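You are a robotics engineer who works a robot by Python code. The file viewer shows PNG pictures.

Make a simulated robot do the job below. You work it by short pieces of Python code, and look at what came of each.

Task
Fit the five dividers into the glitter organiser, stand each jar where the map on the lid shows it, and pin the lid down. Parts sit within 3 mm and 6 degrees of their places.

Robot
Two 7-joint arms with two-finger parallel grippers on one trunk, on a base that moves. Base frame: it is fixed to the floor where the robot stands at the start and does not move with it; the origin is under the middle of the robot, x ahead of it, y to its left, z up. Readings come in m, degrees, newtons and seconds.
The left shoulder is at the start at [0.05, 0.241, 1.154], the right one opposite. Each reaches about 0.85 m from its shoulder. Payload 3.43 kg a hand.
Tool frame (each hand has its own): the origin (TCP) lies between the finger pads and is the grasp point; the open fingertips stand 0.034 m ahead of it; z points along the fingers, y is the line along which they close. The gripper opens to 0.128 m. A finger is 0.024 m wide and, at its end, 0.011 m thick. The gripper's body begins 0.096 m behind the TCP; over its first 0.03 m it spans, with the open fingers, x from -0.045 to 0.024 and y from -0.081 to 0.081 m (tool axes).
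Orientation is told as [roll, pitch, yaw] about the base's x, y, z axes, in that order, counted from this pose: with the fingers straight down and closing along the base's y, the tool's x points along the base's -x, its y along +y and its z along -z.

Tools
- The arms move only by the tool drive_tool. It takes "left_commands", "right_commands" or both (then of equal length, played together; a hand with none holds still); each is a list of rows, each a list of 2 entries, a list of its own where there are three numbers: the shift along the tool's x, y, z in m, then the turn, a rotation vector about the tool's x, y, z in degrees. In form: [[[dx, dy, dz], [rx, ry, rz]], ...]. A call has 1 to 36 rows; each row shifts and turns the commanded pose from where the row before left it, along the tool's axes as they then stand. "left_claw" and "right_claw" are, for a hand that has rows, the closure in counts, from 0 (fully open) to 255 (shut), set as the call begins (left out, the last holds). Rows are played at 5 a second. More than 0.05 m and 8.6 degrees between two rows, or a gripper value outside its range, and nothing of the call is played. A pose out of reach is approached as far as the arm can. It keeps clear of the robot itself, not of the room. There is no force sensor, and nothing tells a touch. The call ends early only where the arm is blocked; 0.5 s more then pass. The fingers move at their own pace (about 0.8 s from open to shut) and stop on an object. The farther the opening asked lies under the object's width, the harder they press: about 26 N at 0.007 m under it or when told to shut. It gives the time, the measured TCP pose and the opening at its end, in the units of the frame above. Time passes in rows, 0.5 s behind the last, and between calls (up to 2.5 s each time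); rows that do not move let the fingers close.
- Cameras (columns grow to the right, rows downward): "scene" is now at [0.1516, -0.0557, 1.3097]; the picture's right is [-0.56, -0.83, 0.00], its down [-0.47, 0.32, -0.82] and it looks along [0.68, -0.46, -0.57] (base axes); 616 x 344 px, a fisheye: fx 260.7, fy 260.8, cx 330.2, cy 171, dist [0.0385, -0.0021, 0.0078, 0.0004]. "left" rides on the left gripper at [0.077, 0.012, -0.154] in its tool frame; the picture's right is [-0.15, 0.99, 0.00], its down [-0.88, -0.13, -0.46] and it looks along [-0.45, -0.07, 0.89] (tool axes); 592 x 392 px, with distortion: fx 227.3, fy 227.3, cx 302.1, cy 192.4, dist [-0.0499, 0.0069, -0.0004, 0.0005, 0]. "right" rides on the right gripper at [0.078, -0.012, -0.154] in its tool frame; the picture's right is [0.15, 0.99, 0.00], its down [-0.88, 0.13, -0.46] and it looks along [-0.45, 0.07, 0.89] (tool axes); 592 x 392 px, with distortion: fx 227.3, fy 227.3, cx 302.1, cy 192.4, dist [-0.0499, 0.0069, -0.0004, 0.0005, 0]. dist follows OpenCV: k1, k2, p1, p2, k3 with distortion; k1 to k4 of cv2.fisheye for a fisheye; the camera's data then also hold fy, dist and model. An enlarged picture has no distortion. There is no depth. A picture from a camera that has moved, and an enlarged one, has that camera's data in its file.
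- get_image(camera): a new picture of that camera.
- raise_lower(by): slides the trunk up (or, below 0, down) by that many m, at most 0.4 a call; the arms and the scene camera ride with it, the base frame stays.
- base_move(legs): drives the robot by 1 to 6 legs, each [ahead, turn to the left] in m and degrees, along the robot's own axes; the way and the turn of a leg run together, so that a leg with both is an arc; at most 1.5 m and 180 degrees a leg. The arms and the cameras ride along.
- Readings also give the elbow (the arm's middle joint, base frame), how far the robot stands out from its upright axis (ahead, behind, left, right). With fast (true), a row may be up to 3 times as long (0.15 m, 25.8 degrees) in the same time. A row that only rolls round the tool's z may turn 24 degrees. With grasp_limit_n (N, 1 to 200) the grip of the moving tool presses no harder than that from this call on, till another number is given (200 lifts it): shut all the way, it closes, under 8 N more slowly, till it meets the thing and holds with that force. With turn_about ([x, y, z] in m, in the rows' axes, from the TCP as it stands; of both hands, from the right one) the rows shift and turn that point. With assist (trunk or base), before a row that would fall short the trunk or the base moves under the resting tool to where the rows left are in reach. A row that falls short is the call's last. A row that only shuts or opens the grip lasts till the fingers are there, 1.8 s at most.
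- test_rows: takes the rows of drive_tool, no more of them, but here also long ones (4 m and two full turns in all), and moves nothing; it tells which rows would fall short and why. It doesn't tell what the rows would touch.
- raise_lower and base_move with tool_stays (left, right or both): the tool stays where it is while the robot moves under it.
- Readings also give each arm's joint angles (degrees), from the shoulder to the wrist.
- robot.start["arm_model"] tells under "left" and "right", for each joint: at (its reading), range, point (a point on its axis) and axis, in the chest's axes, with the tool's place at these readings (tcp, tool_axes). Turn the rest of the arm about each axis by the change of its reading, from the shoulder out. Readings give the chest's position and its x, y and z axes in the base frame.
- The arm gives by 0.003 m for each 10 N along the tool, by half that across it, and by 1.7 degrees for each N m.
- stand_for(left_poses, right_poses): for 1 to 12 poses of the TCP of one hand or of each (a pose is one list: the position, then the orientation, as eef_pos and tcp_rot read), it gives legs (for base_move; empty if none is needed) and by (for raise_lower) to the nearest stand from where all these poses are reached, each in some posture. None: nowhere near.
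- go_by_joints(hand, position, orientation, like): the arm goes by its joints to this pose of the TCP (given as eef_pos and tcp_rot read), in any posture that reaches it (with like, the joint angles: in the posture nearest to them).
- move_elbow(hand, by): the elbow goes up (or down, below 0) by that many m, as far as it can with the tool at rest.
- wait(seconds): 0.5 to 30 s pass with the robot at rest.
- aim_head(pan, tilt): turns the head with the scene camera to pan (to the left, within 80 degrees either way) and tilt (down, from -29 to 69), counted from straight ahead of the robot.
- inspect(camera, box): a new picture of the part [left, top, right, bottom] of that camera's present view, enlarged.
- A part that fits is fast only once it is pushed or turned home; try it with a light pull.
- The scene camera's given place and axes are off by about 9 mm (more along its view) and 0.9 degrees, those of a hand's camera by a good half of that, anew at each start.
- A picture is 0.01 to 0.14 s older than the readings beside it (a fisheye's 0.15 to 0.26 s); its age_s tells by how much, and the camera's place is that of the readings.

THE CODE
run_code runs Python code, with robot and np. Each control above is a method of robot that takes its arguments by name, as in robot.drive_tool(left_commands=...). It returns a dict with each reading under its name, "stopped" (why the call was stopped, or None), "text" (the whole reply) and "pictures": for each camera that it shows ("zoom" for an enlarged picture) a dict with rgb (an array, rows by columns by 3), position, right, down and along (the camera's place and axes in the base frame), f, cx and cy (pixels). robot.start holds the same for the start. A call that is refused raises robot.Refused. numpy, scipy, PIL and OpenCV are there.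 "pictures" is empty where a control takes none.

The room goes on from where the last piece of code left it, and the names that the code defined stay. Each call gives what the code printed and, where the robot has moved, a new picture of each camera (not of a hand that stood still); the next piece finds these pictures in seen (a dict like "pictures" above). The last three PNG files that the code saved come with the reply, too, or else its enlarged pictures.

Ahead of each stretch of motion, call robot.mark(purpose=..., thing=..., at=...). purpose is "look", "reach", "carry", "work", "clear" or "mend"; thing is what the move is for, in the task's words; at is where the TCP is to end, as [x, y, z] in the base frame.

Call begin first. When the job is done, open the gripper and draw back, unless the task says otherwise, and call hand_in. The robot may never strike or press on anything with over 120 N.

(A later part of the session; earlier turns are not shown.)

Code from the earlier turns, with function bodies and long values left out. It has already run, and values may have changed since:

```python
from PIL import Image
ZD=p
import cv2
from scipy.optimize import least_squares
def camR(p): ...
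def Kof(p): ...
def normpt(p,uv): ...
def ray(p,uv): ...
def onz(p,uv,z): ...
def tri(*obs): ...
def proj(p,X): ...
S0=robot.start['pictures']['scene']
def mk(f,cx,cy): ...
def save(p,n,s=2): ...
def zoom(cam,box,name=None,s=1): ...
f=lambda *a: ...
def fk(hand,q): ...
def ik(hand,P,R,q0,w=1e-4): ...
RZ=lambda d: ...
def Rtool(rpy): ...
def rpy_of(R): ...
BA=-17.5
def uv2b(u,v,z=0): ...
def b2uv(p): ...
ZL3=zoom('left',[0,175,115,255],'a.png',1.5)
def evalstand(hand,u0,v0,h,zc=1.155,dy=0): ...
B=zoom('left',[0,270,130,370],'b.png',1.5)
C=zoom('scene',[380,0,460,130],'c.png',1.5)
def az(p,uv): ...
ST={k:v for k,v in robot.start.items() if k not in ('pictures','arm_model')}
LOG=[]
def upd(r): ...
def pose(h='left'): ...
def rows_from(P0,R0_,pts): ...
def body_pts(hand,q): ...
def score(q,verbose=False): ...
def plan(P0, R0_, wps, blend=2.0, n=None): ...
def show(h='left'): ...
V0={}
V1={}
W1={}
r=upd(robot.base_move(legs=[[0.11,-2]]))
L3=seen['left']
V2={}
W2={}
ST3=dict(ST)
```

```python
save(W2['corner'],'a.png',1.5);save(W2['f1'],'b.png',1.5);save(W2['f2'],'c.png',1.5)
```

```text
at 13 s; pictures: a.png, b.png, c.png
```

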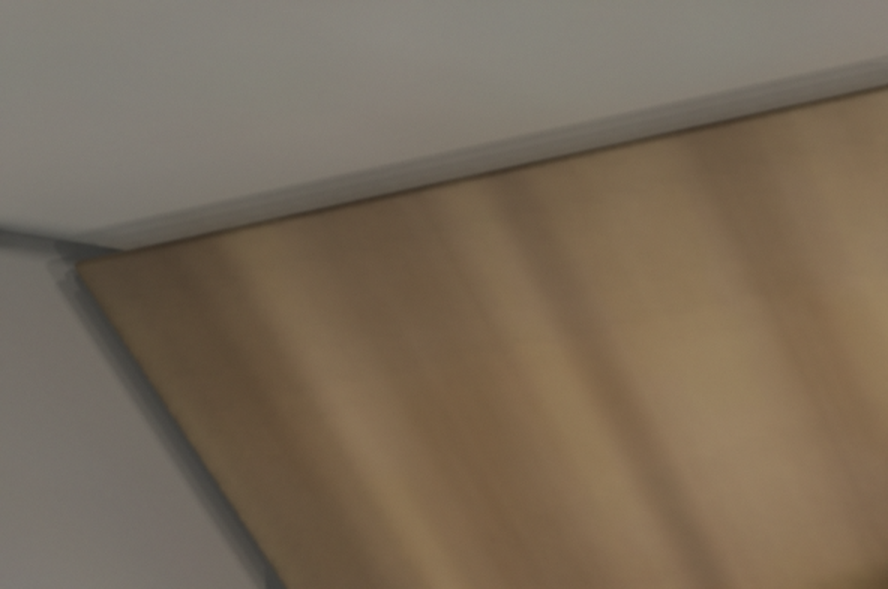

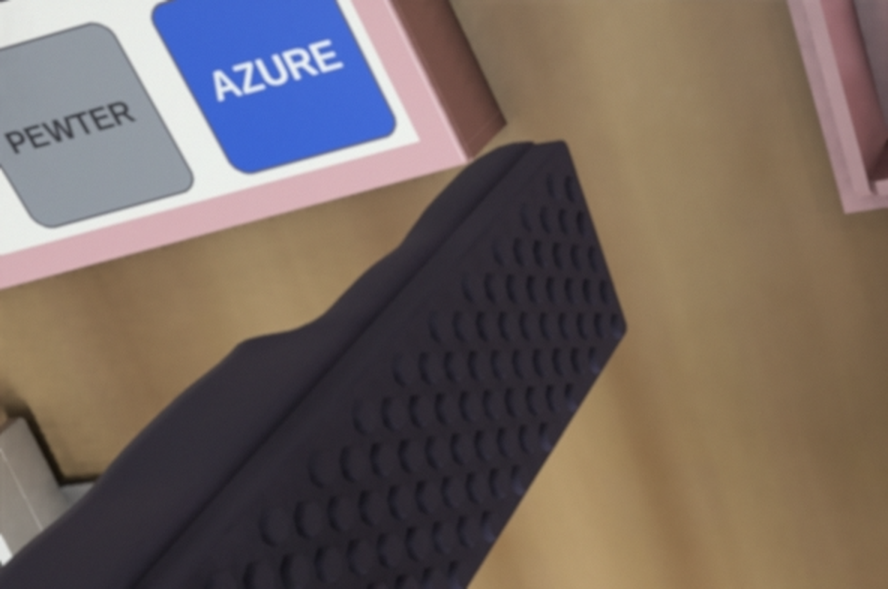

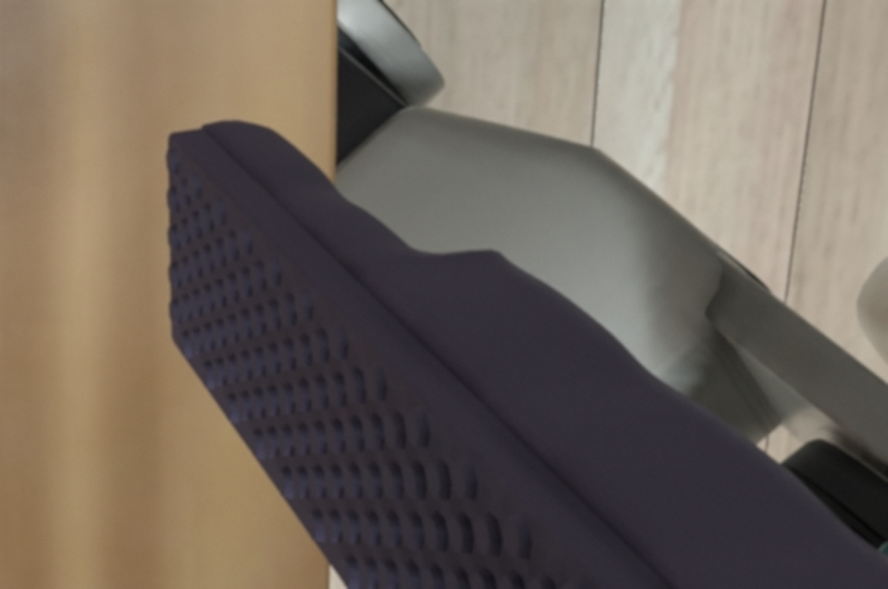

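```python
RB=RZ(-BA)   # base->bench
PRM={};PRI={}
def P_(n,v,s=None):
    if n not in PRM: PRM[n]=np.atleast_1d(np.array(v,float)); PRI[n]=(np.atleast_1d(np.array(v,float)),None if s is None else np.broadcast_to(np.array(s,float),np.atleast_1d(v).shape))
for c,(st,sr) in dict(left=(0.004,0.4),scene=(0.007,0.7)).items(): P_('cam_'+c,np.zeros(6),[st]*3+[np.radians(sr)]*3)
VIEWS={}
def add_view(name,cam,pic,st=None,sig=None):
    d=dict(cam=cam,C=RB@np.array(pic['position'],float),R=RB@camR(pic))
    if st is not None: d['TP']=RB@np.array(st['left_eef_pos'],float); d['TR']=RB@Rtool(st['left_tcp_rot']); d['open']=st['left_opening']; d['q']=st['left_joint angles']
    VIEWS[name]=d
    P_('view_'+name,np.zeros(6),sig if sig is not None else ([0.0007]*3+[np.radians(0.1)]*3 if cam=='left' else [0.001]*3+[np.radians(0.15)]*3))
def rv(v):
    return cv2.Rodrigues(np.array(v,float))[0]
def campose(name,p=None):
    p=p or PRM; V=VIEWS[name]; m=p['cam_'+V['cam']]; e=p['view_'+name]
    C=V['C']+V['R']@m[:3]; R=V['R']@rv(m[3:])
    piv=V['TP'] if V['cam']=='left' else V['C']; E=rv(e[3:])
    return piv+e[:3]+E@(C-piv),E@R
def toolpose(name,p=None):
    p=p or PRM; V=VIEWS[name]; e=p['view_'+name]
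    return V['TP']+e[:3],rv(e[3:])@V['TR']
def rz(a): c,s=np.cos(a),np.sin(a); return np.array([[c,-s,0],[s,c,0],[0,0,1.]])
P_('zt',0.835);P_('org',[0.67,-0.47,0.04]);P_('lid',[0.95,-0.47,0.1]);P_('ab',[0.097,0.073]);P_('abl',[0.097,0.073]);P_('H',0.025);P_('HL',0.022);P_('ear',[0.012,0.12,0.11]);P_('earl',[0.012,0.12,0.11,0.003]);P_('lab',[0.09,0.067])
P_('hw',[0.0115,0.034,0.064],[0.001,0.0005,0.0003])
P_('rack',[0.99,-0.26,0.0]);P_('du',[-0.06,-0.03,0,0.03,0.06],[1,1,1e-5,1,1]);P_('dv',np.zeros(5),[0.01,0.01,1e-5,0.01,0.01]);P_('dz',[0.028,0.038]);P_('dl',[0.069,0.091,0.0225])
P_('tc',[1.09,-0.64])
def O(p,x,y,z): return np.array([p['org'][0],p['org'][1],p['zt'][0]])+rz(p['org'][2])@np.array([x,y,z])
def LD(p,x,y,z): return np.array([p['lid'][0],p['lid'][1],p['zt'][0]])+rz(p['lid'][2])@np.array([x,y,z])
def RK(p,x,y,z): return np.array([p['rack'][0],p['rack'][1],p['zt'][0]])+rz(p['rack'][2])@np.array([x,y,z])
LM={}
for n,(sx,sy) in dict(FL=(1,1),FR=(1,-1),NL=(-1,1),NR=(-1,-1)).items():
    LM['o'+n]=lambda p,sx=sx,sy=sy:O(p,sx*p['ab'][1],sy*p['ab'][0],p['H'][0])
    LM['o'+n+'b']=lambda p,sx=sx,sy=sy:O(p,sx*p['ab'][1],sy*p['ab'][0],0)
    LM['e'+n]=lambda p,sx=sx,sy=sy:O(p,sx*p['ear'][0],sy*p['ear'][1],p['H'][0])
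    LM['l'+n]=lambda p,sx=sx,sy=sy:LD(p,sx*p['abl'][0],sy*p['abl'][1],p['HL'][0])
    LM['l'+n+'b']=lambda p,sx=sx,sy=sy:LD(p,sx*p['abl'][0],sy*p['abl'][1],0)
    LM['m'+n]=lambda p,sx=sx,sy=sy:LD(p,sx*p['lab'][0],sy*p['lab'][1],p['HL'][0])
    LM['le'+n]=lambda p,sx=sx,sy=sy:LD(p,sx*p['earl'][1],sy*p['earl'][0],p['earl'][3])
LM['hL']=lambda p:O(p,0,p['ear'][2],p['H'][0]);LM['hR']=lambda p:O(p,0,-p['ear'][2],p['H'][0]);LM['lh']=lambda p:LD(p,-p['earl'][2],0,p['earl'][3])
LM['tc']=lambda p:np.array([p['tc'][0],p['tc'][1],p['zt'][0]])
for i in range(5):
    lng=i in (1,4)
    for s,nm in ((1,'L'),(-1,'R')):
        LM[f'd{i+1}{nm}']=lambda p,i=i,s=s,lng=lng:RK(p,p['du'][i],p['dv'][i]+s*p['dl'][1 if lng else 0],p['dz'][0])
        LM[f't{i+1}{nm}']=lambda p,i=i,s=s:RK(p,p['du'][i],p['dv'][i]+s*p['dl'][2],p['dz'][1])
    LM[f't{i+1}']=lambda p,i=i:RK(p,p['du'][i],p['dv'][i],p['dz'][1])
def fing(view,sx,sy): 
    def g(p):
        P,R=toolpose(view,p); return P+R@np.array([sx*p['hw'][0],sy*p['hw'][2],p['hw'][1]])
    return g
OBS=[]
def obs(view,pic,s=1.5,sig=1.0,**kw):
    for k,uv in kw.items():
        uv=(np.array(uv,float)+0.5)/s-0.5
        OBS.append((view,k,normpt(pic,uv)[0],pic['f']/sig))
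st0=robot.start; st2=[l for l in LOG if abs(l['t']-11.9)<0.06][-1]
add_view('S0','scene',S0);add_view('S1','scene',V0['org']);add_view('S2','scene',V1['org']);add_view('S3','scene',V2['org'])
add_view('L0','left',ZL3,st0);add_view('L2','left',W1['org'],st2);add_view('L3','left',W2['org'],ST3)
for nm,(sx,sy) in dict(fa=(1,-1),fb=(-1,-1),fc=(1,1),fd=(-1,1)).items(): LM[nm]=fing('L3',sx,sy)
obs('S1',V0['org'],oFL=(53,386),oNL=(298,655),oNR=(848,538),hL=(126,520),hR=(720,403),oNLb=(283,727),eFL=(75,499),eNL=(117,550),eFR=(723,376),eNR=(778,418),oNRb=(825,609))
obs('S2',V1['org'],oFL=(66,238),oFR=(658,234),oNL=(161,614),oNR=(871,612),hL=(62,412),hR=(801,405),oNLb=(145,677),oNRb=(833,668),eFL=(19,379),eNL=(33,447),eFR=(819,372),eNR=(859,440))
obs('S3',V2['org'],oFL=(102,225),oFR=(681,205),oNL=(155,640),oNR=(857,608),hL=(79,412),hR=(803,385),oNLb=(149,688),oNRb=(823,658),eFL=(38,378),eNL=(45,453),eFR=(823,348),eNR=(857,420),lNL=(139,78),lNLb=(135,121),lh=(338,119),leNL=(311,145),leNR=(383,137))
obs('L2',W1['org'],oFL=(303,513),oNL=(702,460),hL=(508,524),eFL=(481,561),eNL=(551,551))
obs('L3',W2['orgA'],oFR=(82,263),oNR=(752,129),hR=(398,120),eFR=(323,66),eNR=(451,39))
obs('L3',W2['orgB'],oFL=(218,492),oNL=(786,405),hL=(506,497),eFL=(462,545),eNL=(564,529))
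obs('L0',ZL3,oNR=(51,104),oNL=(684,185),oFL=(799,522),hR=(112,288),hL=(788,368),eNL=(813,341),eFL=(830,403),oNLb=(753,147),eNR=(59,252),eFR=(94,318))
obs('S1',V0['lid'],lFL=(58,334),lFR=(452,256),lNL=(393,625),lNR=(830,520),lNLb=(388,694),lNRb=(823,585),lh=(636,654),leNL=(622,685),leNR=(702,660),mFL=(90,337),mNL=(402,602),mNR=(797,511),tc=(678,223))
obs('S3',V2['lid'],lFL=(86,236),lNL=(229,697),lNLb=(226,761),lh=(532,759),leNL=(493,797),leNR=(600,788),mFL=(116,244),mNL=(254,668))
obs('S3',V2['lid'],sig=3,fb=(497,386),fa=(636,383))
obs('L2',W1['lid'],lFL=(241,562),lNL=(637,454),lNLb=(670,449),lh=(600,245),leNL=(648,275),leNR=(609,196),mFL=(239,545),mNL=(612,441),mNR=(392,28))
obs('L3',W2['lid'],lFL=(362,568),lFR=(99,212),lNL=(783,452),lNR=(585,49),lNRb=(615,47),lh=(750,250),leNL=(795,273),leNR=(762,205),mFL=(363,549),mFR=(129,226),mNL=(757,437),mNR=(578,79))
obs('L3',W2['corner'],tc=(77,263))
obs('L3',W2['f1'],sig=2,fa=(565,142),fb=(627,327));obs('L3',W2['f2'],sig=2,fc=(169,134),fd=(173,338))
obs('S2',V1['rack'],t5L=(374,280),t5R=(543,280),t4=(461,338),t3=(463,398),t2L=(374,463),t2R=(557,463),t1=(468,530),d5L=(117,313),d5R=(799,312),d4L=(196,371),d4R=(723,371),d3L=(192,431),d3R=(732,431),d2L=(97,495),d2R=(833,495),d1L=(182,562),d1R=(753,562))
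obs('S3',V2['rack'],t5L=(394,267),t5R=(570,262),t4=(477,328),t3=(472,396),t2L=(370,468),t2R=(560,464),t1=(460,541),d5L=(131,302),d5R=(837,289),d2L=(84,505),d2R=(849,490),d1L=(164,580),d1R=(757,567),d3L=(192,434),d3R=(753,422),d4L=(205,366),d4R=(752,355))
obs('S0',ZD,s=1,t5L=(240,248),t5R=(337,235),t4=(307,269),t3=(327,297),t2L=(295,336),t2R=(398,321),t1=(368,358))
obs('L2',W1['rack'],sig=1.5,t5R=(236,300),t5L=(315,411),t4=(355,348),t3=(431,337),t2R=(474,275),t2L=(542,385),t1=(589,323),d5R=(135,103),d5L=(441,542),d4R=(260,160),d4L=(482,488),d3R=(342,150),d3L=(549,482),d2R=(388,73),d2L=(646,520),d1R=(508,131),d1L=(692,467))
EXTRA=[]
def solve(free=None,verbose=True):
    names=[n for n in PRM if free is None or n in free]; idx={};k=0
    for n in names: idx[n]=slice(k,k+len(PRM[n]));k+=len(PRM[n])
    def unpack(x):
        p=dict(PRM); p.update({n:x[idx[n]] for n in names}); return p
    def res(x):
        p=unpack(x); cp={v:campose(v,p) for v in set(o[0] for o in OBS)}; lm={k:LM[k](p) for k in set(o[1] for o in OBS)}; r=[]
        for v,k,n,w in OBS:
            c=(lm[k]-cp[v][0])@cp[v][1]; r.append((c[:2]/c[2]-n)*w)
        for g in EXTRA: r.append(g(p))
        for n in names:
            if PRI[n][1] is not None: r.append((p[n]-PRI[n][0])/PRI[n][1])
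        return np.concatenate(r)
    x0=np.concatenate([PRM[n] for n in names])
    s=least_squares(res,x0,x_scale=1e-3,loss='soft_l1',f_scale=2.0,max_nfev=30)
    PRM.update({n:s.x[idx[n]].copy() for n in names})
    sd=np.sqrt(np.diag(np.linalg.pinv(s.jac.T@s.jac)))
    r=s.fun[:2*len(OBS)].reshape(-1,2)
    if verbose:
        print('rms',np.sqrt((r**2).mean()))
        for o,e in zip(OBS,r):
            if np.abs(e).max()>2.5: print('  big',o[0],o[1],e)
    return {n:sd[idx[n]] for n in names}
import time;t0=time.time()
SD=solve()
def report(names=None):
    for n in (names or PRM):
        if n.startswith(('cam_','view_')): print(n,np.round(PRM[n][:3]*1000,2),np.round(np.degrees(PRM[n][3:]),2),'+-',np.round(SD[n][:3]*1000,1),np.round(np.degrees(SD[n][3:]),2))
        else: print(n,PRM[n],'+-',SD.get(n))
report();print(time.time()-t0)
```

```text
rms 0.8044937152755993
  big S2 oNL [0.4788 3.5315]
  big S2 oNRb [-2.5305  0.585 ]
  big S1 lNR [ 2.8152 -0.9606]
  big S1 leNR [0.8361 3.326 ]
  big L3 lNRb [2.9053 1.1447]
  big L3 mNL [0.3268 3.0439]
cam_left [ 5.23  3.97 -0.79] [-0.28 -0.07  0.2 ] +- [0.4 0.5 0.9] [0.11 0.1  0.09]
cam_scene [  1.32  -3.34 -10.21] [0.14 0.55 0.18] +- [1.2 1.2 1.4] [0.11 0.13 0.12]
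zt [0.8495] +- [0.001]
org [ 0.6742 -0.4751  0.0006] +- [0.0007 0.0007 0.002 ]
lid [ 0.9186 -0.4627  0.1081] +- [0.0011 0.0009 0.0021]
ab [0.0932 0.0714] +- [0.0002 0.0002]
abl [0.0935 0.0713] +- [0.0003 0.0002]
H [0.0263] +- [0.0003]
HL [0.0212] +- [0.0003]
ear [0.013  0.1174 0.1065] +- [0.0001 0.0003 0.0003]
earl [0.0129 0.1175 0.1061 0.0014] +- [0.0002 0.0005 0.0005 0.0004]
lab [0.0863 0.0642] +- [0.0003 0.0002]
hw [0.0114 0.0341 0.0642] +- [0.0002 0.0005 0.0003]
rack [ 0.9759 -0.2655 -0.0091] +- [0.0016 0.001  0.003 ]
du [-0.0561 -0.0281 -0.      0.0279  0.0564] +- [0.0004 0.0003 0.     0.0003 0.0004]
dv [-0.0001 -0.0001  0.      0.0001  0.    ] +- [0.0002 0.0002 0.     0.0002 0.0002]
dz [0.0242 0.0335] +- [0.0009 0.0009]
dl [0.067  0.0888 0.0219] +- [0.0002 0.0003 0.0001]
tc [ 1.0614 -0.634 ] +- [0.0018 0.0013]
view_S0 [-0.09  0.06 -0.14] [ 0.04  0.02 -0.03] +- [1.  0.9 1. ] [0.13 0.09 0.1 ]
view_S1 [ 0.56 -0.23 -0.53] [-0.03  0.08  0.02] +- [0.8 0.8 0.9] [0.1  0.09 0.09]
view_S2 [ 0.06 -0.13 -0.09] [-0.   -0.04 -0.06] +- [0.7 0.8 0.8] [0.09 0.09 0.09]
view_S3 [-0.51  0.15  1.13] [ 0.01 -0.06  0.04] +- [0.7 0.8 0.8] [0.1  0.09 0.09]
view_L0 [ 0.01 -0.06 -0.01] [ 0.07  0.01 -0.02] +- [0.7 0.7 0.6] [0.09 0.09 0.07]
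view_L2 [-0.33 -0.05  0.  ] [ 0.04 -0.07 -0.02] +- [0.5 0.5 0.6] [0.09 0.08 0.07]
view_L3 [ 0.31  0.18 -0.11] [-0.05 -0.01  0.05] +- [0.6 0.6 0.6] [0.09 0.08 0.07]
4.821146488189697
at 13 s; pictures: none, as the robot has not moved
```

```python
def cray(view,pic,uv,s=1.5):
    uv=(np.array(uv,float)+0.5)/s-0.5; n=normpt(pic,uv)[0]; C,R=campose(view); d=R@np.array([n[0],n[1],1]); return C,d/np.linalg.norm(d)
def cz(view,pic,uv,z,s=1.5):
    o,d=cray(view,pic,uv,s); return o+d*(z-o[2])/d[2]
def ctri(*ob):
    A_=np.zeros((3,3));b=np.zeros(3);rs=[cray(*o) for o in ob]
    for o,d in rs: M=np.eye(3)-np.outer(d,d);A_+=M;b+=M@o
    X=np.linalg.solve(A_,b); return X,np.array([np.linalg.norm(np.cross(X-o,d)) for o,d in rs])*1000
def cproj(view,pic,X,s=1.5):
    C,R=campose(view); c=(np.array(X,float).reshape(-1,3)-C)@R
    q=dict(pic,position=np.zeros(3),right=[1,0,0],down=[0,1,0],along=[0,0,1]); return (proj(q,c)+0.5)*s-0.5
def line2(a,b):
    (o1,d1),(o2,d2)=a,b; t=np.linalg.solve(np.array([d1[:2],-d2[:2]]).T,(o2-o1)[:2]); return (o1+d1*t[0])[:2]
a=cray('L3',W2['corner'],(20,239));b=cray('L0',B,(200,372));c=cray('S1',V0['lid'],(703,100));d=cray('S0',C,(420,200))
print(line2(a,b),line2(a,c),line2(a,d))
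print('back edge',cz('S3',V2['rack'],(20,322),0.8495),cz('S3',V2['rack'],(900,301),0.8495),cz('L3',W2['corner'],(285,585),0.8495),'side',cz('L3',W2['corner'],(880,92),0.8495))
G=zoom('scene',[360,0,500,140],'a.png',1.5)
G2=zoom('left',[0,10,40,60],'b.png',1.5)
```

```text
[ 1.0625 -0.6375] [ 1.0658 -0.6385] [ 1.0571 -0.6358]
back edge [ 1.0623 -0.1407  0.8495] [ 1.0621 -0.3733  0.8495] [ 1.0626 -0.565   0.8495] side [ 0.8597 -0.6333  0.8495]
at 13 s; pictures: a.png, b.png
```

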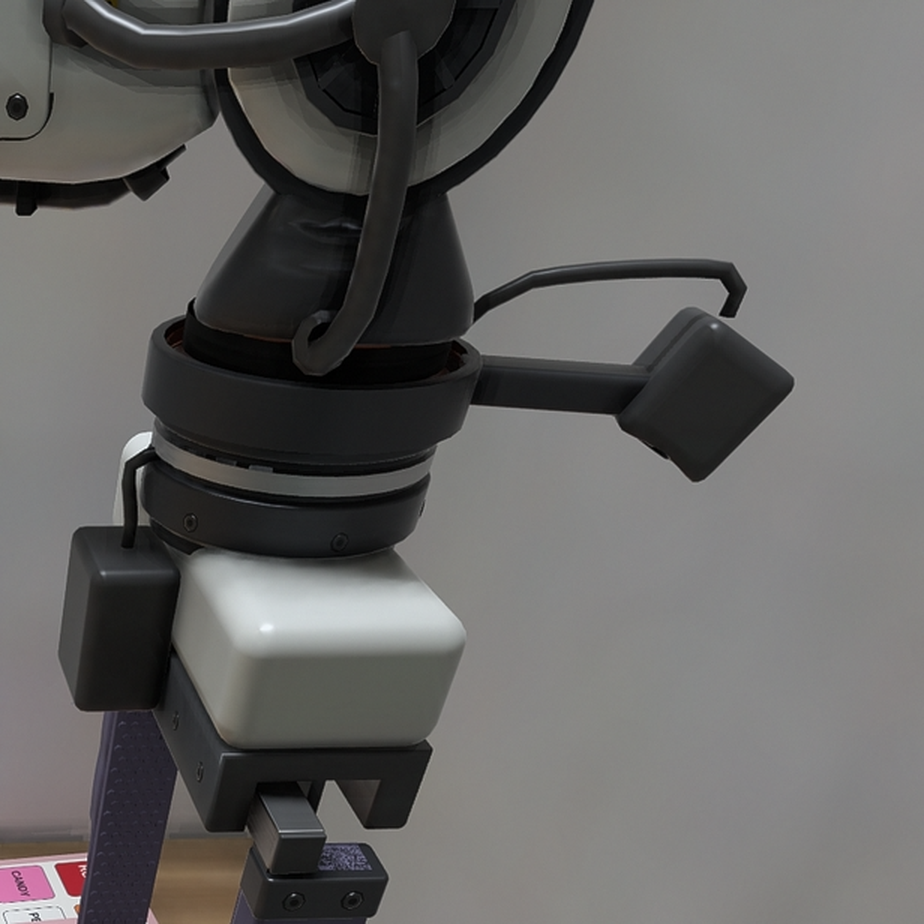

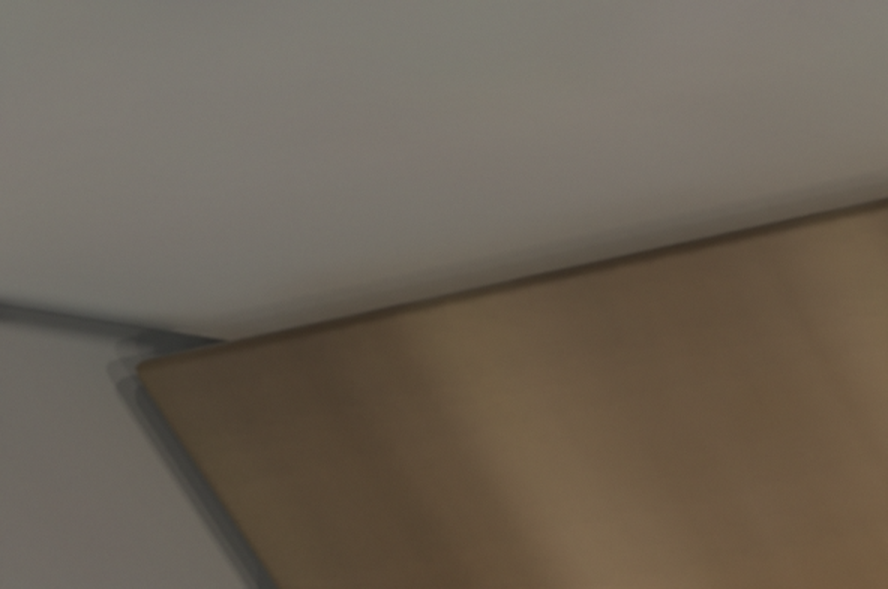

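```python
a=cray('L3',G2,(0,298));a2=cray('L3',G2,(226,341));a3=cray('L3',G2,(0,318))
C3=zoom('scene',[430,0,480,70],'c.png',1.5)
for nm,x in dict(B1=cray('L0',B,(200,361)),B2=cray('L0',B,(200,385)),S1a=cray('S1',V0['lid'],(698,100)),S1b=cray('S1',V0['lid'],(709,100))).items(): print(nm,line2(a,x),line2(a2,x),line2(a3,x))
TP,TR=toolpose('L3')
def totool(o,d): return TR.T@(o-TP),TR.T@d
for uv in ((222,754),(432,743),(215,832),(407,827),(240,655),(466,640),(60,655),(795,380),(697,483)):
    o,d=totool(*cray('S3',G,uv)); print(uv,[o+d*(y-o[1])/d[1] for y in (0.06,0.07,0.08)], o+d*(0.012-o[1])/d[1])
for uv in ((77,305),(503,267),(92,273),(482,217),(501,232)):
    o,d=totool(*cray('L3',L3,uv,1)); print(uv,[o+d*(x-o[0])/d[0] for x in (0.02,0.024)])
crop=Image.fromarray(V0['lid']['rgb']).crop((420,0,520,170)).resize((700,1190),Image.BICUBIC);crop.save('a.png')
```

```text
B1 [ 1.0567 -0.6377] [ 1.0554 -0.6365] [ 1.0529 -0.6343]
B2 [ 1.0768 -0.6439] [ 1.0754 -0.6427] [ 1.0727 -0.6403]
S1a [ 1.0761 -0.6437] [ 1.0739 -0.6422] [ 1.07   -0.6395]
S1b [ 1.0648 -0.6402] [ 1.0628 -0.6388] [ 1.059  -0.6361]
(222, 754) [array([-0.0223,  0.06  , -0.112 ]), array([-0.0261,  0.07  , -0.1177]), array([-0.0299,  0.08  , -0.1233])] [-0.0041  0.012  -0.0848]
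(432, 743) [array([ 0.0239,  0.06  , -0.1137]), array([ 0.0181,  0.07  , -0.1193]), array([ 0.0124,  0.08  , -0.1249])] [ 0.0515  0.012  -0.0869]
(215, 832) [array([-0.0197,  0.06  , -0.092 ]), array([-0.0236,  0.07  , -0.0985]), array([-0.0275,  0.08  , -0.105 ])] [-0.001   0.012  -0.0607]
(407, 827) [array([ 0.0252,  0.06  , -0.0923]), array([ 0.0194,  0.07  , -0.0988]), array([ 0.0136,  0.08  , -0.1053])] [ 0.0531  0.012  -0.061 ]
(240, 655) [array([-0.0234,  0.06  , -0.1346]), array([-0.0271,  0.07  , -0.1394]), array([-0.0309,  0.08  , -0.1441])] [-0.0054  0.012  -0.112 ]
(466, 640) [array([ 0.0231,  0.06  , -0.1371]), array([ 0.0174,  0.07  , -0.1417]), array([ 0.0117,  0.08  , -0.1463])] [ 0.0506  0.012  -0.115 ]
(60, 655) [array([-0.0608,  0.06  , -0.1352]), array([-0.0629,  0.07  , -0.1399]), array([-0.0651,  0.08  , -0.1446])] [-0.0504  0.012  -0.1128]
(795, 380) [array([ 0.0664,  0.06  , -0.1848]), array([ 0.0588,  0.07  , -0.1874]), array([ 0.0513,  0.08  , -0.19  ])] [ 0.1026  0.012  -0.1724]
(697, 483) [array([ 0.0569,  0.06  , -0.1674]), array([ 0.0498,  0.07  , -0.1707]), array([ 0.0426,  0.08  , -0.174 ])] [ 0.0913  0.012  -0.1514]
(77, 305) [array([ 0.02  , -0.0648, -0.1125]), array([ 0.024 , -0.0586, -0.1159])]
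(503, 267) [array([ 0.02  ,  0.0629, -0.1143]), array([ 0.024 ,  0.0593, -0.1176])]
(92, 273) [array([ 0.02  , -0.0723, -0.0981]), array([ 0.024 , -0.0655, -0.1026])]
(482, 217) [array([ 0.02  ,  0.0723, -0.0922]), array([ 0.024 ,  0.068 , -0.0972])]
(501, 232) [array([ 0.02  ,  0.0724, -0.1009]), array([ 0.024 ,  0.0681, -0.1052])]
at 13 s; pictures: c.png, a.png
```

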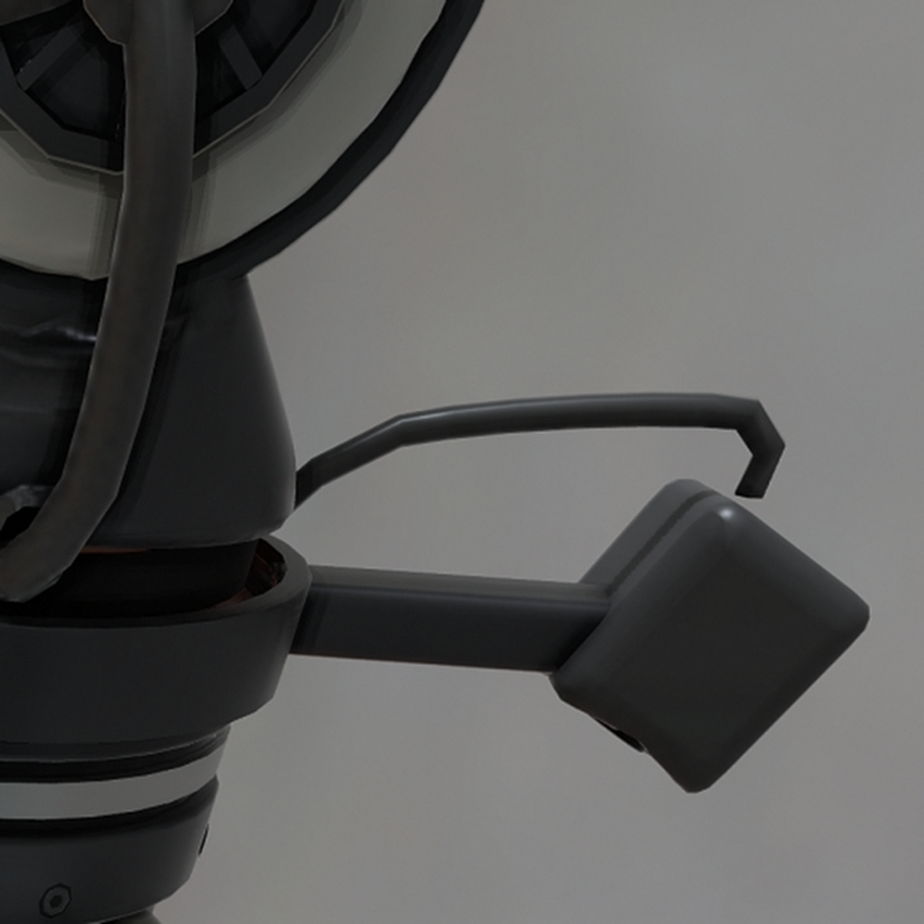

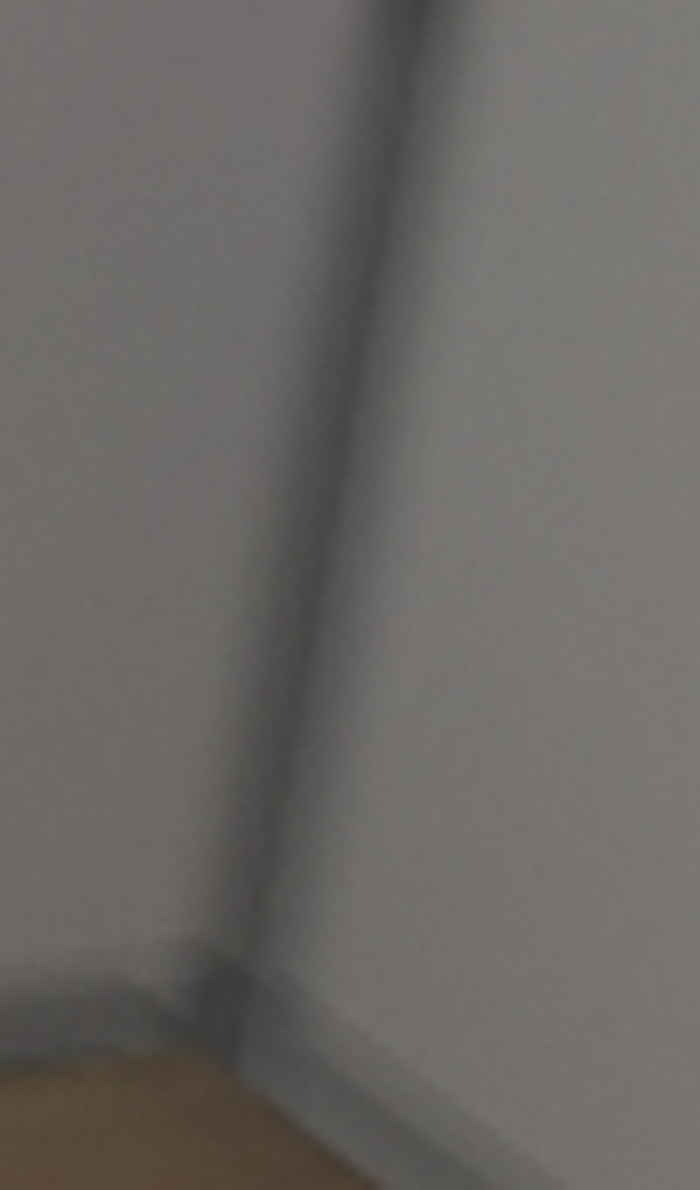

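```python
V2['s1']=zoom('scene',[405,195,450,240],'a.png',1.5)
V2['s2']=zoom('scene',[334,190,384,240],'b.png',1.5)
W2['s1']=zoom('left',[222,20,312,80],'c.png',1.5)
```

```text
at 13 s; pictures: a.png, b.png, c.png
```

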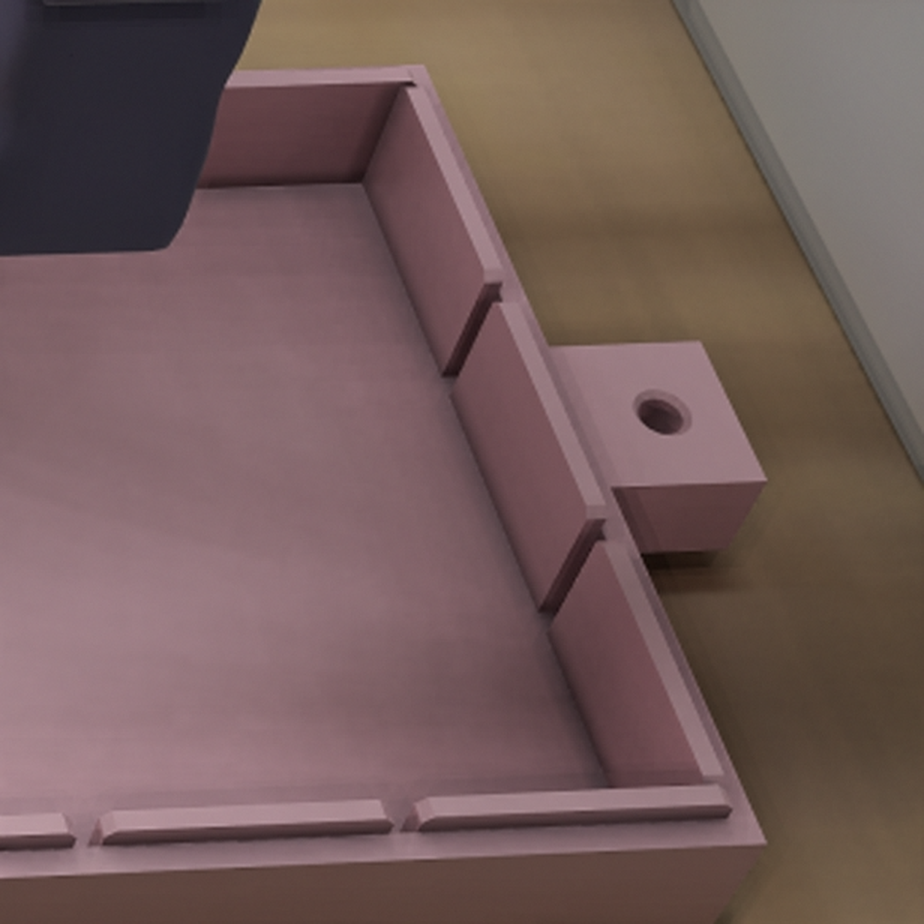

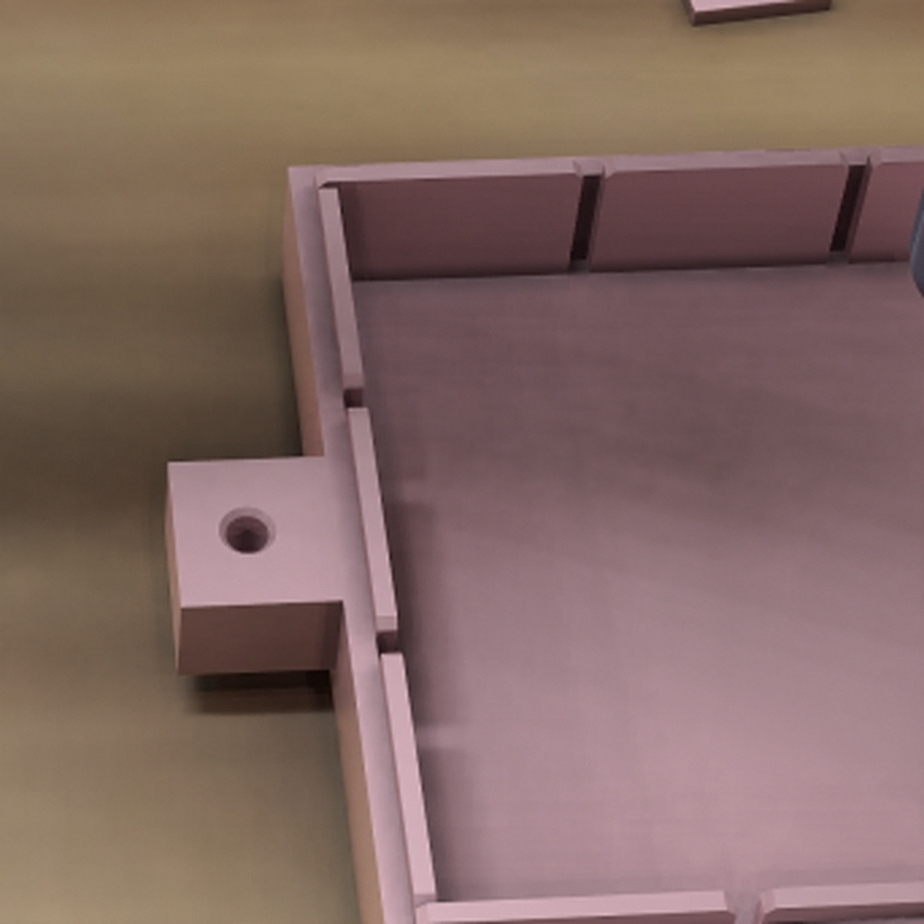

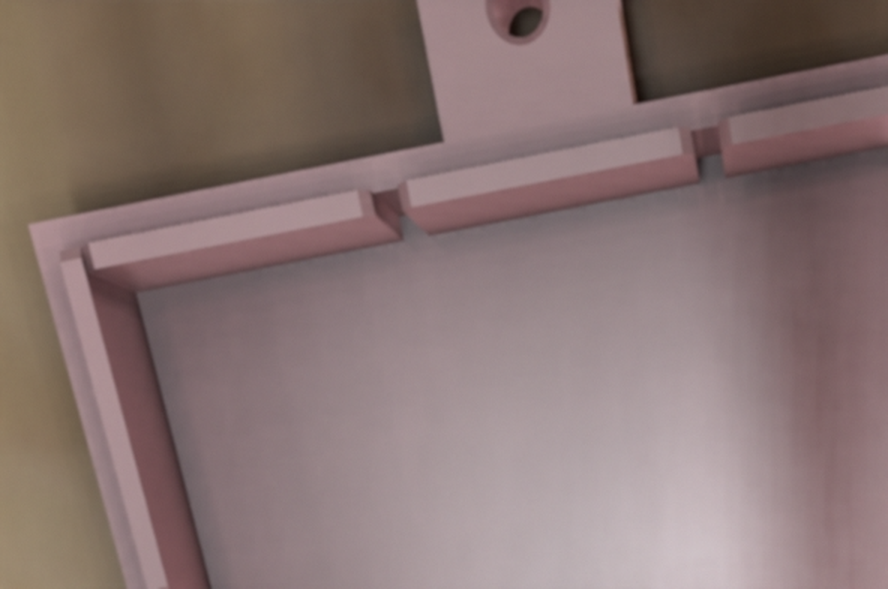

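```python
def inO(X,p=None):
    p=p or PRM; return rz(-p['org'][2])@(np.array(X)-O(p,0,0,0))
for a,b in [((483,271),(363,217)),((500,270),(358,191)),((499,304),(410,206)),((517,304),(406,180)),((585,508),(682,154)),((604,506),(679,127)),((606,543),(732,144)),((625,542),(729,117)),((444,376),(403,239)),((453,397),(430,234)),((540,610),(699,182)),((549,634),(727,176)),((362,183),(138,293))]:
    X,e=ctri(('S3',V2['s1'],a),('L3',W2['s1'],b)); print(np.round(inO(X)*1000,1),np.round(e,1))
for uv in ((354,281),(570,273),(589,272),(829,265),(847,265)): print(np.round(1000*inO(cz('S3',V2['s2'],uv,PRM['zt'][0]+0.003)),1))
for uv in ((219,531),(276,531),(225,533),(270,533)): print(np.round(1000*inO(cz('S3',V2['s2'],uv,PRM['zt'][0]+0.0263)),1))
# divider details
def onplane(view,pic,uv,P0,n,s=1.5):
    o,d=cray(view,pic,uv,s); return o+d*((P0-o)@n)/(d@n)
def inRK(X): return rz(-PRM['rack'][2])@(np.array(X)-RK(PRM,0,0,0))
nx=rz(PRM['rack'][2])[:,0]
for uv in ((164,585),(175,657),(758,573),(758,642),(412,577),(410,554),(420,546),(508,550),(362,616),(378,616),(364,652),(381,652),(553,612),(570,612)):
    print(uv,np.round(1000*inRK(onplane('S3',V2['rack'],uv,RK(PRM,PRM['du'][0]-0.0012,0,0),nx)),1))
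for uv in ((84,510),(97,583),(850,495),(849,566),(270,507),(287,507),(461,503),(478,503),(275,543),(323,504),(419,502),(322,480)):
    print(uv,np.round(1000*inRK(onplane('S3',V2['rack'],uv,RK(PRM,PRM['du'][1]-0.0012,0,0),nx)),1))
```

```text
[ 25.3 -86.3  30.2] [0. 0.]
[ 25.3 -89.1  30.2] [0.1 0.1]
[ 18.7 -86.5  30.4] [0. 0.]
[ 18.6 -89.4  30.3] [0. 0.]
[-18.6 -86.4  29.9] [0. 0.]
[-18.7 -89.2  30.2] [0.1 0.1]
[-25.5 -86.4  31.2] [0.2 0.2]
[-25.6 -89.3  31.2] [0.1 0.1]
[ 23.8 -86.5   5.2] [0.1 0.1]
[ 19.7 -86.6   5.1] [0.2 0.2]
[-20.1 -86.4   5.3] [0.1 0.1]
[-24.2 -86.5   5.1] [0.1 0.1]
[ 64.1 -86.2   5.1] [0. 0.]
[66.1 81.6  3. ]
[66.1 44.9  3. ]
[66.2 41.7  3. ]
[65.8  0.8  3. ]
[65.6 -2.2  3. ]
[  0.3 110.6  26.3]
[ -0.1 102.   26.3]
[ -0.1 109.7  26.3]
[ -0.4 103.   26.3]
(164, 585) [-57.3  66.9  23.7]
(175, 657) [-57.3  67.6   2.6]
(758, 573) [-57.3 -67.   23.4]
(758, 642) [-57.3 -66.6   3.1]
(412, 577) [-57.3  11.1  24.4]
(410, 554) [-57.3  10.9  31. ]
(420, 546) [-57.3   8.5  33.2]
(508, 550) [-57.3 -11.   31.5]
(362, 616) [-57.3  23.5  13.5]
(378, 616) [-57.3  19.9  13.4]
(364, 652) [-57.3  24.2   2.8]
(381, 652) [-57.3  20.3   2.7]
(553, 612) [-57.3 -20.   13.4]
(570, 612) [-57.3 -23.8  13.3]
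(84, 510) [-29.3  88.7  24.1]
(97, 583) [-29.3  89.3   2.6]
(850, 495) [-29.3 -89.   23.8]
(849, 566) [-29.3 -88.8   2.7]
(270, 507) [-29.3  45.8  23.8]
(287, 507) [-29.3  41.9  23.7]
(461, 503) [-29.3   1.6  23.8]
(478, 503) [-29.3  -2.3  23.7]
(275, 543) [-29.3  46.   13.3]
(323, 504) [-29.3  33.5  24.4]
(419, 502) [-29.3  11.3  24.4]
(322, 480) [-29.3  32.9  31.3]
at 13 s; pictures: none, as the robot has not moved
```

```python
from scipy.ndimage import map_coordinates, gaussian_filter1d
P_('inn',[0.0864,0.0644,0.0302,0.0051,0.0439])
def Ov(p,X): return np.array([p['org'][0],p['org'][1],p['zt'][0]])+np.asarray(X)@rz(p['org'][2]).T
def seg(a,b,n): 
    a,b=np.array(a,float),np.array(b,float); t=(np.arange(n)+0.5)/n; return a+np.outer(t,b-a),np.tile((b-a)/np.linalg.norm(b-a),(n,1))
def cat(L): return np.vstack([l[0] for l in L]),np.vstack([l[1] for l in L])
def org_edges(p):
    a,b=p['ab'];H=p['H'][0];e,ee,_=p['ear'];ia,ib,zl,zf,pt=p['inn'];L=[]
    for s in (1,-1):
        L.append(seg((s*b,-a+0.002,H),(s*b,a-0.002,H),24))
        for t in (1,-1):
            L.append(seg((t*(e+0.002),s*a,H),(t*(b-0.002),s*a,H),8))
            L.append(seg((t*e,s*(a+0.003),H),(t*e,s*(ee-0.002),H),4))
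        L.append(seg((-e+0.002,s*ee,H),(e-0.002,s*ee,H),4))
        for k in (-1,0,1): L.append(seg((k*pt-0.016,s*ia,zl),(k*pt+0.016,s*ia,zl),5))
        for k in (-1.5,-.5,.5,1.5): L.append(seg((s*ib,k*pt-0.016,zl),(s*ib,k*pt+0.016,zl),5))
    X,T=cat(L); return Ov(p,X),T@rz(p['org'][2]).T
def lid_edges(p):
    L=[];z=p['HL'][0]
    for a,b in (p['abl'],p['lab']):
        for s in (1,-1):
            L.append(seg((-a+0.003,s*b,z),(a-0.003,s*b,z),14));L.append(seg((s*a,-b+0.003,z),(s*a,b-0.003,z),10))
    X,T=cat(L);R=rz(p['lid'][2]); return LD(p,0,0,0)+X@R.T,T@R.T
def measure_edges(view,pics,fn,R=5,dark=55,thr=2.0,maskfn=None):
    X,T=fn(PRM); C,Rc=campose(view); best={}
    for pic in pics:
        im=pic['rgb'].astype(float); h,w=im.shape[:2]
        uv=cproj(view,pic,X,1); t=cproj(view,pic,X+T*1e-3,1)-uv; t/=np.linalg.norm(t,axis=1,keepdims=True); n=np.c_[-t[:,1],t[:,0]]
        ss=np.arange(-R-4,R+4.01,0.25); m=R+6
        for i in range(len(X)):
            if ((X[i]-C)@Rc)[2]<0.02 or not(m<uv[i,0]<w-m and m<uv[i,1]<h-m): continue
            if i in best and best[i][2]>pic['f']: continue
            if maskfn is not None and not maskfn(i,X[i],C): continue
            pts=uv[i]+ss[:,None,None]*n[i]+np.arange(-3,4)[None,:,None]*t[i]
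            pr=np.stack([map_coordinates(im[...,c],[pts[...,1],pts[...,0]],order=1).mean(1) for c in range(3)],1)
            if pr.max(1).min()<dark: continue
            g=np.linalg.norm(gaussian_filter1d(pr,3,axis=0,order=1),axis=1)*4
            pk=[j for j in range(16,len(ss)-16) if g[j]>=g[j-1] and g[j]>g[j+1] and g[j]>thr]
            if not pk: continue
            j=max(pk,key=lambda j:g[j]*np.exp(-0.5*(ss[j]/(0.7*R))**2))
            s=ss[j]+0.25*0.5*(g[j-1]-g[j+1])/(g[j-1]-2*g[j]+g[j+1])
            best[i]=(normpt(pic,uv[i]+s*n[i])[0],n[i],pic['f'])
    ii=np.array(sorted(best),int)
    return dict(view=view,fn=fn,i=ii,m=np.array([best[i][0] for i in ii]),n=np.array([best[i][1] for i in ii]),f=np.array([best[i][2] for i in ii]),pics=pics)
EG={}
def eres(g,p,cache=None):
    if len(g['i'])==0: return np.zeros(0)
    if cache is None: X=g['fn'](p)[0]
    else:
        if g['fn'] not in cache: cache[g['fn']]=g['fn'](p)[0]
        X=cache[g['fn']]
    C,R=campose(g['view'],p); c=(X[g['i']]-C)@R
    return ((c[:,:2]/c[:,2:]-g['m'])*g['n']).sum(1)*g['f']
def solve(free=None,verbose=True,views=None,nfev=20):
    names=[n for n in PRM if free is None or n in free]; idx={};k=0
    for n in names: idx[n]=slice(k,k+len(PRM[n]));k+=len(PRM[n])
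    OB=[o for o in OBS if views is None or o[0] in views]; GG={k:g for k,g in EG.items() if views is None or g['view'] in views}
    vs=set(o[0] for o in OB); ks=set(o[1] for o in OB)
    def res(x):
        p=dict(PRM); p.update({n:x[idx[n]] for n in names})
        cp={v:campose(v,p) for v in vs}; lm={k:LM[k](p) for k in ks}; r=[np.zeros(0)];cache={}
        for v,k,n,w in OB:
            c=(lm[k]-cp[v][0])@cp[v][1]; r.append((c[:2]/c[2]-n)*w)
        for g in GG.values(): r.append(eres(g,p,cache)/g.get('sig',0.7))
        r=np.concatenate(r); r=np.sign(r)*np.sqrt(4*np.log1p(r**2/4))
        q=[r]+[g(p) for g in EXTRA]
        for n in names:
            if PRI[n][1] is not None: q.append((p[n]-PRI[n][0])/PRI[n][1])
        return np.concatenate(q)
    x0=np.concatenate([PRM[n] for n in names])
    s=least_squares(res,x0,x_scale=1e-3,max_nfev=nfev,ftol=1e-5)
    PRM.update({n:s.x[idx[n]].copy() for n in names})
    sd=np.sqrt(np.diag(np.linalg.pinv(s.jac.T@s.jac)))
    SD.update({n:sd[idx[n]] for n in names})
    if verbose:
        if OB: print('pts rms',np.sqrt((s.fun[:2*len(OB)]**2).mean()).round(2))
        for k,g in GG.items():
            e=eres(g,PRM); print(k,len(e),'med',np.median(np.abs(e)).round(2) if len(e) else None,'out',(np.abs(e)>1.5).sum(),end=' | ')
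        print()
def overlay(view,pic,fns,name,s=1.5,pts=None):
    a=np.array(Image.fromarray(pic['rgb']).resize((int(pic['rgb'].shape[1]*s),int(pic['rgb'].shape[0]*s)),Image.LANCZOS)).copy()
    for k,fn in enumerate(fns):
        X=fn(PRM)[0] if callable(fn) else np.array(fn)
        for q in cproj(view,pic,X,s):
            if np.abs(q).max()<5000: cv2.circle(a,(int(q[0]*16),int(q[1]*16)),22,[(0,255,0),(0,128,255),(255,0,0),(255,255,0)][k%4],-1,cv2.LINE_AA,4)
    if name: Image.fromarray(a).save(name)
    return a
sets={('L3','o'):([W2['orgA'],W2['orgB'],W2['org']],org_edges),('L2','o'):([W1['org']],org_edges),('L0','o'):([ZL3],org_edges),('S3','o'):([V2['org'],V2['s1'],V2['s2']],org_edges),('S2','o'):([V1['org']],org_edges),('S1','o'):([V0['org']],org_edges),
 ('L3','l'):([W2['lid']],lid_edges),('L2','l'):([W1['lid']],lid_edges),('S3','l'):([V2['lid']],lid_edges),('S1','l'):([V0['lid']],lid_edges)}
t0=time.time()
for R_ in (3,2):
    for k,(pics,fn) in sets.items(): EG[k]=measure_edges(k[0],pics,fn,R=R_)
    solve()
report();print(time.time()-t0)
overlay('L3',W2['orgA'],[org_edges],'a.png');overlay('S3',V2['org'],[org_edges,lid_edges],'b.png');
```

```text
pts rms 0.76
('L3', 'o') 174 med 0.12 out 0 | ('L2', 'o') 87 med 0.19 out 0 | ('L0', 'o') 174 med 0.25 out 15 | ('S3', 'o') 161 med 0.15 out 0 | ('S2', 'o') 152 med 0.08 out 0 | ('S1', 'o') 174 med 0.08 out 20 | ('L3', 'l') 94 med 0.23 out 9 | ('L2', 'l') 87 med 0.48 out 6 | ('S3', 'l') 79 med 0.32 out 3 | ('S1', 'l') 93 med 0.45 out 11 | 
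pts rms 0.77
('L3', 'o') 174 med 0.09 out 0 | ('L2', 'o') 91 med 0.15 out 0 | ('L0', 'o') 174 med 0.23 out 13 | ('S3', 'o') 159 med 0.16 out 2 | ('S2', 'o') 150 med 0.08 out 0 | ('S1', 'o') 173 med 0.17 out 3 | ('L3', 'l') 94 med 0.16 out 0 | ('L2', 'l') 83 med 0.48 out 0 | ('S3', 'l') 78 med 0.34 out 1 | ('S1', 'l') 95 med 0.44 out 0 | 
cam_left [ 4.89  4.69 -1.11] [-0.09  0.02  0.16] +- [0.3 0.4 0.8] [0.07 0.07 0.08]
cam_scene [  1.42  -4.2  -10.89] [0.02 0.56 0.12] +- [0.9 0.9 1.1] [0.08 0.1  0.1 ]
zt [0.8494] +- [0.0009]
org [ 0.674  -0.4755  0.0022] +- [0.0006 0.0006 0.0015]
lid [ 0.9177 -0.4627  0.1096] +- [0.0008 0.0008 0.0015]
ab [0.0937 0.0716] +- [0.0001 0.0001]
abl [0.0933 0.0715] +- [0.0002 0.0001]
H [0.0262] +- [0.0002]
HL [0.0211] +- [0.0002]
ear [0.0131 0.1177 0.1067] +- [0.     0.0002 0.0002]
earl [0.013  0.1171 0.1057 0.0013] +- [0.0002 0.0003 0.0004 0.0003]
lab [0.0855 0.0646] +- [0.0002 0.0001]
hw [0.0115 0.0341 0.0643] +- [0.0002 0.0005 0.0002]
rack [ 0.9753 -0.2654 -0.0064] +- [0.001  0.0008 0.0023]
du [-0.056  -0.028  -0.      0.0279  0.0562] +- [0.0003 0.0003 0.     0.0003 0.0003]
dv [ 0.     -0.      0.      0.     -0.0001] +- [0.0002 0.0002 0.     0.0002 0.0002]
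dz [0.0236 0.0328] +- [0.0005 0.0005]
dl [0.067  0.0889 0.0219] +- [0.0002 0.0002 0.0001]
tc [ 1.0608 -0.6339] +- [0.0012 0.0011]
view_S0 [-0.06  0.09 -0.15] [ 0.04  0.01 -0.03] +- [1.  0.9 1. ] [0.13 0.09 0.1 ]
view_S1 [ 0.28 -0.7  -0.81] [0.01 0.   0.01] +- [0.7 0.7 0.7] [0.09 0.08 0.08]
view_S2 [ 0.27 -0.19  0.23] [-0.01  0.02 -0.04] +- [0.6 0.6 0.7] [0.08 0.08 0.08]
view_S3 [-0.57  0.71  0.99] [-0.05 -0.05  0.04] +- [0.6 0.6 0.6] [0.08 0.08 0.08]
view_L0 [ 0.3   0.05 -0.09] [-0.06  0.08 -0.03] +- [0.6 0.6 0.6] [0.07 0.07 0.06]
view_L2 [-0.75  0.06 -0.08] [ 0.06 -0.05 -0.02] +- [0.4 0.5 0.5] [0.07 0.07 0.06]
view_L3 [ 0.49 -0.07  0.04] [0.04 0.08 0.07] +- [0.5 0.5 0.5] [0.07 0.06 0.06]
inn [ 0.0866  0.0645  0.0302 15.725   0.05  ] +- [0.0001 0.0001 0.0002 0.     0.0626]
8.68794322013855
at 13 s; pictures: a.png, b.png
```

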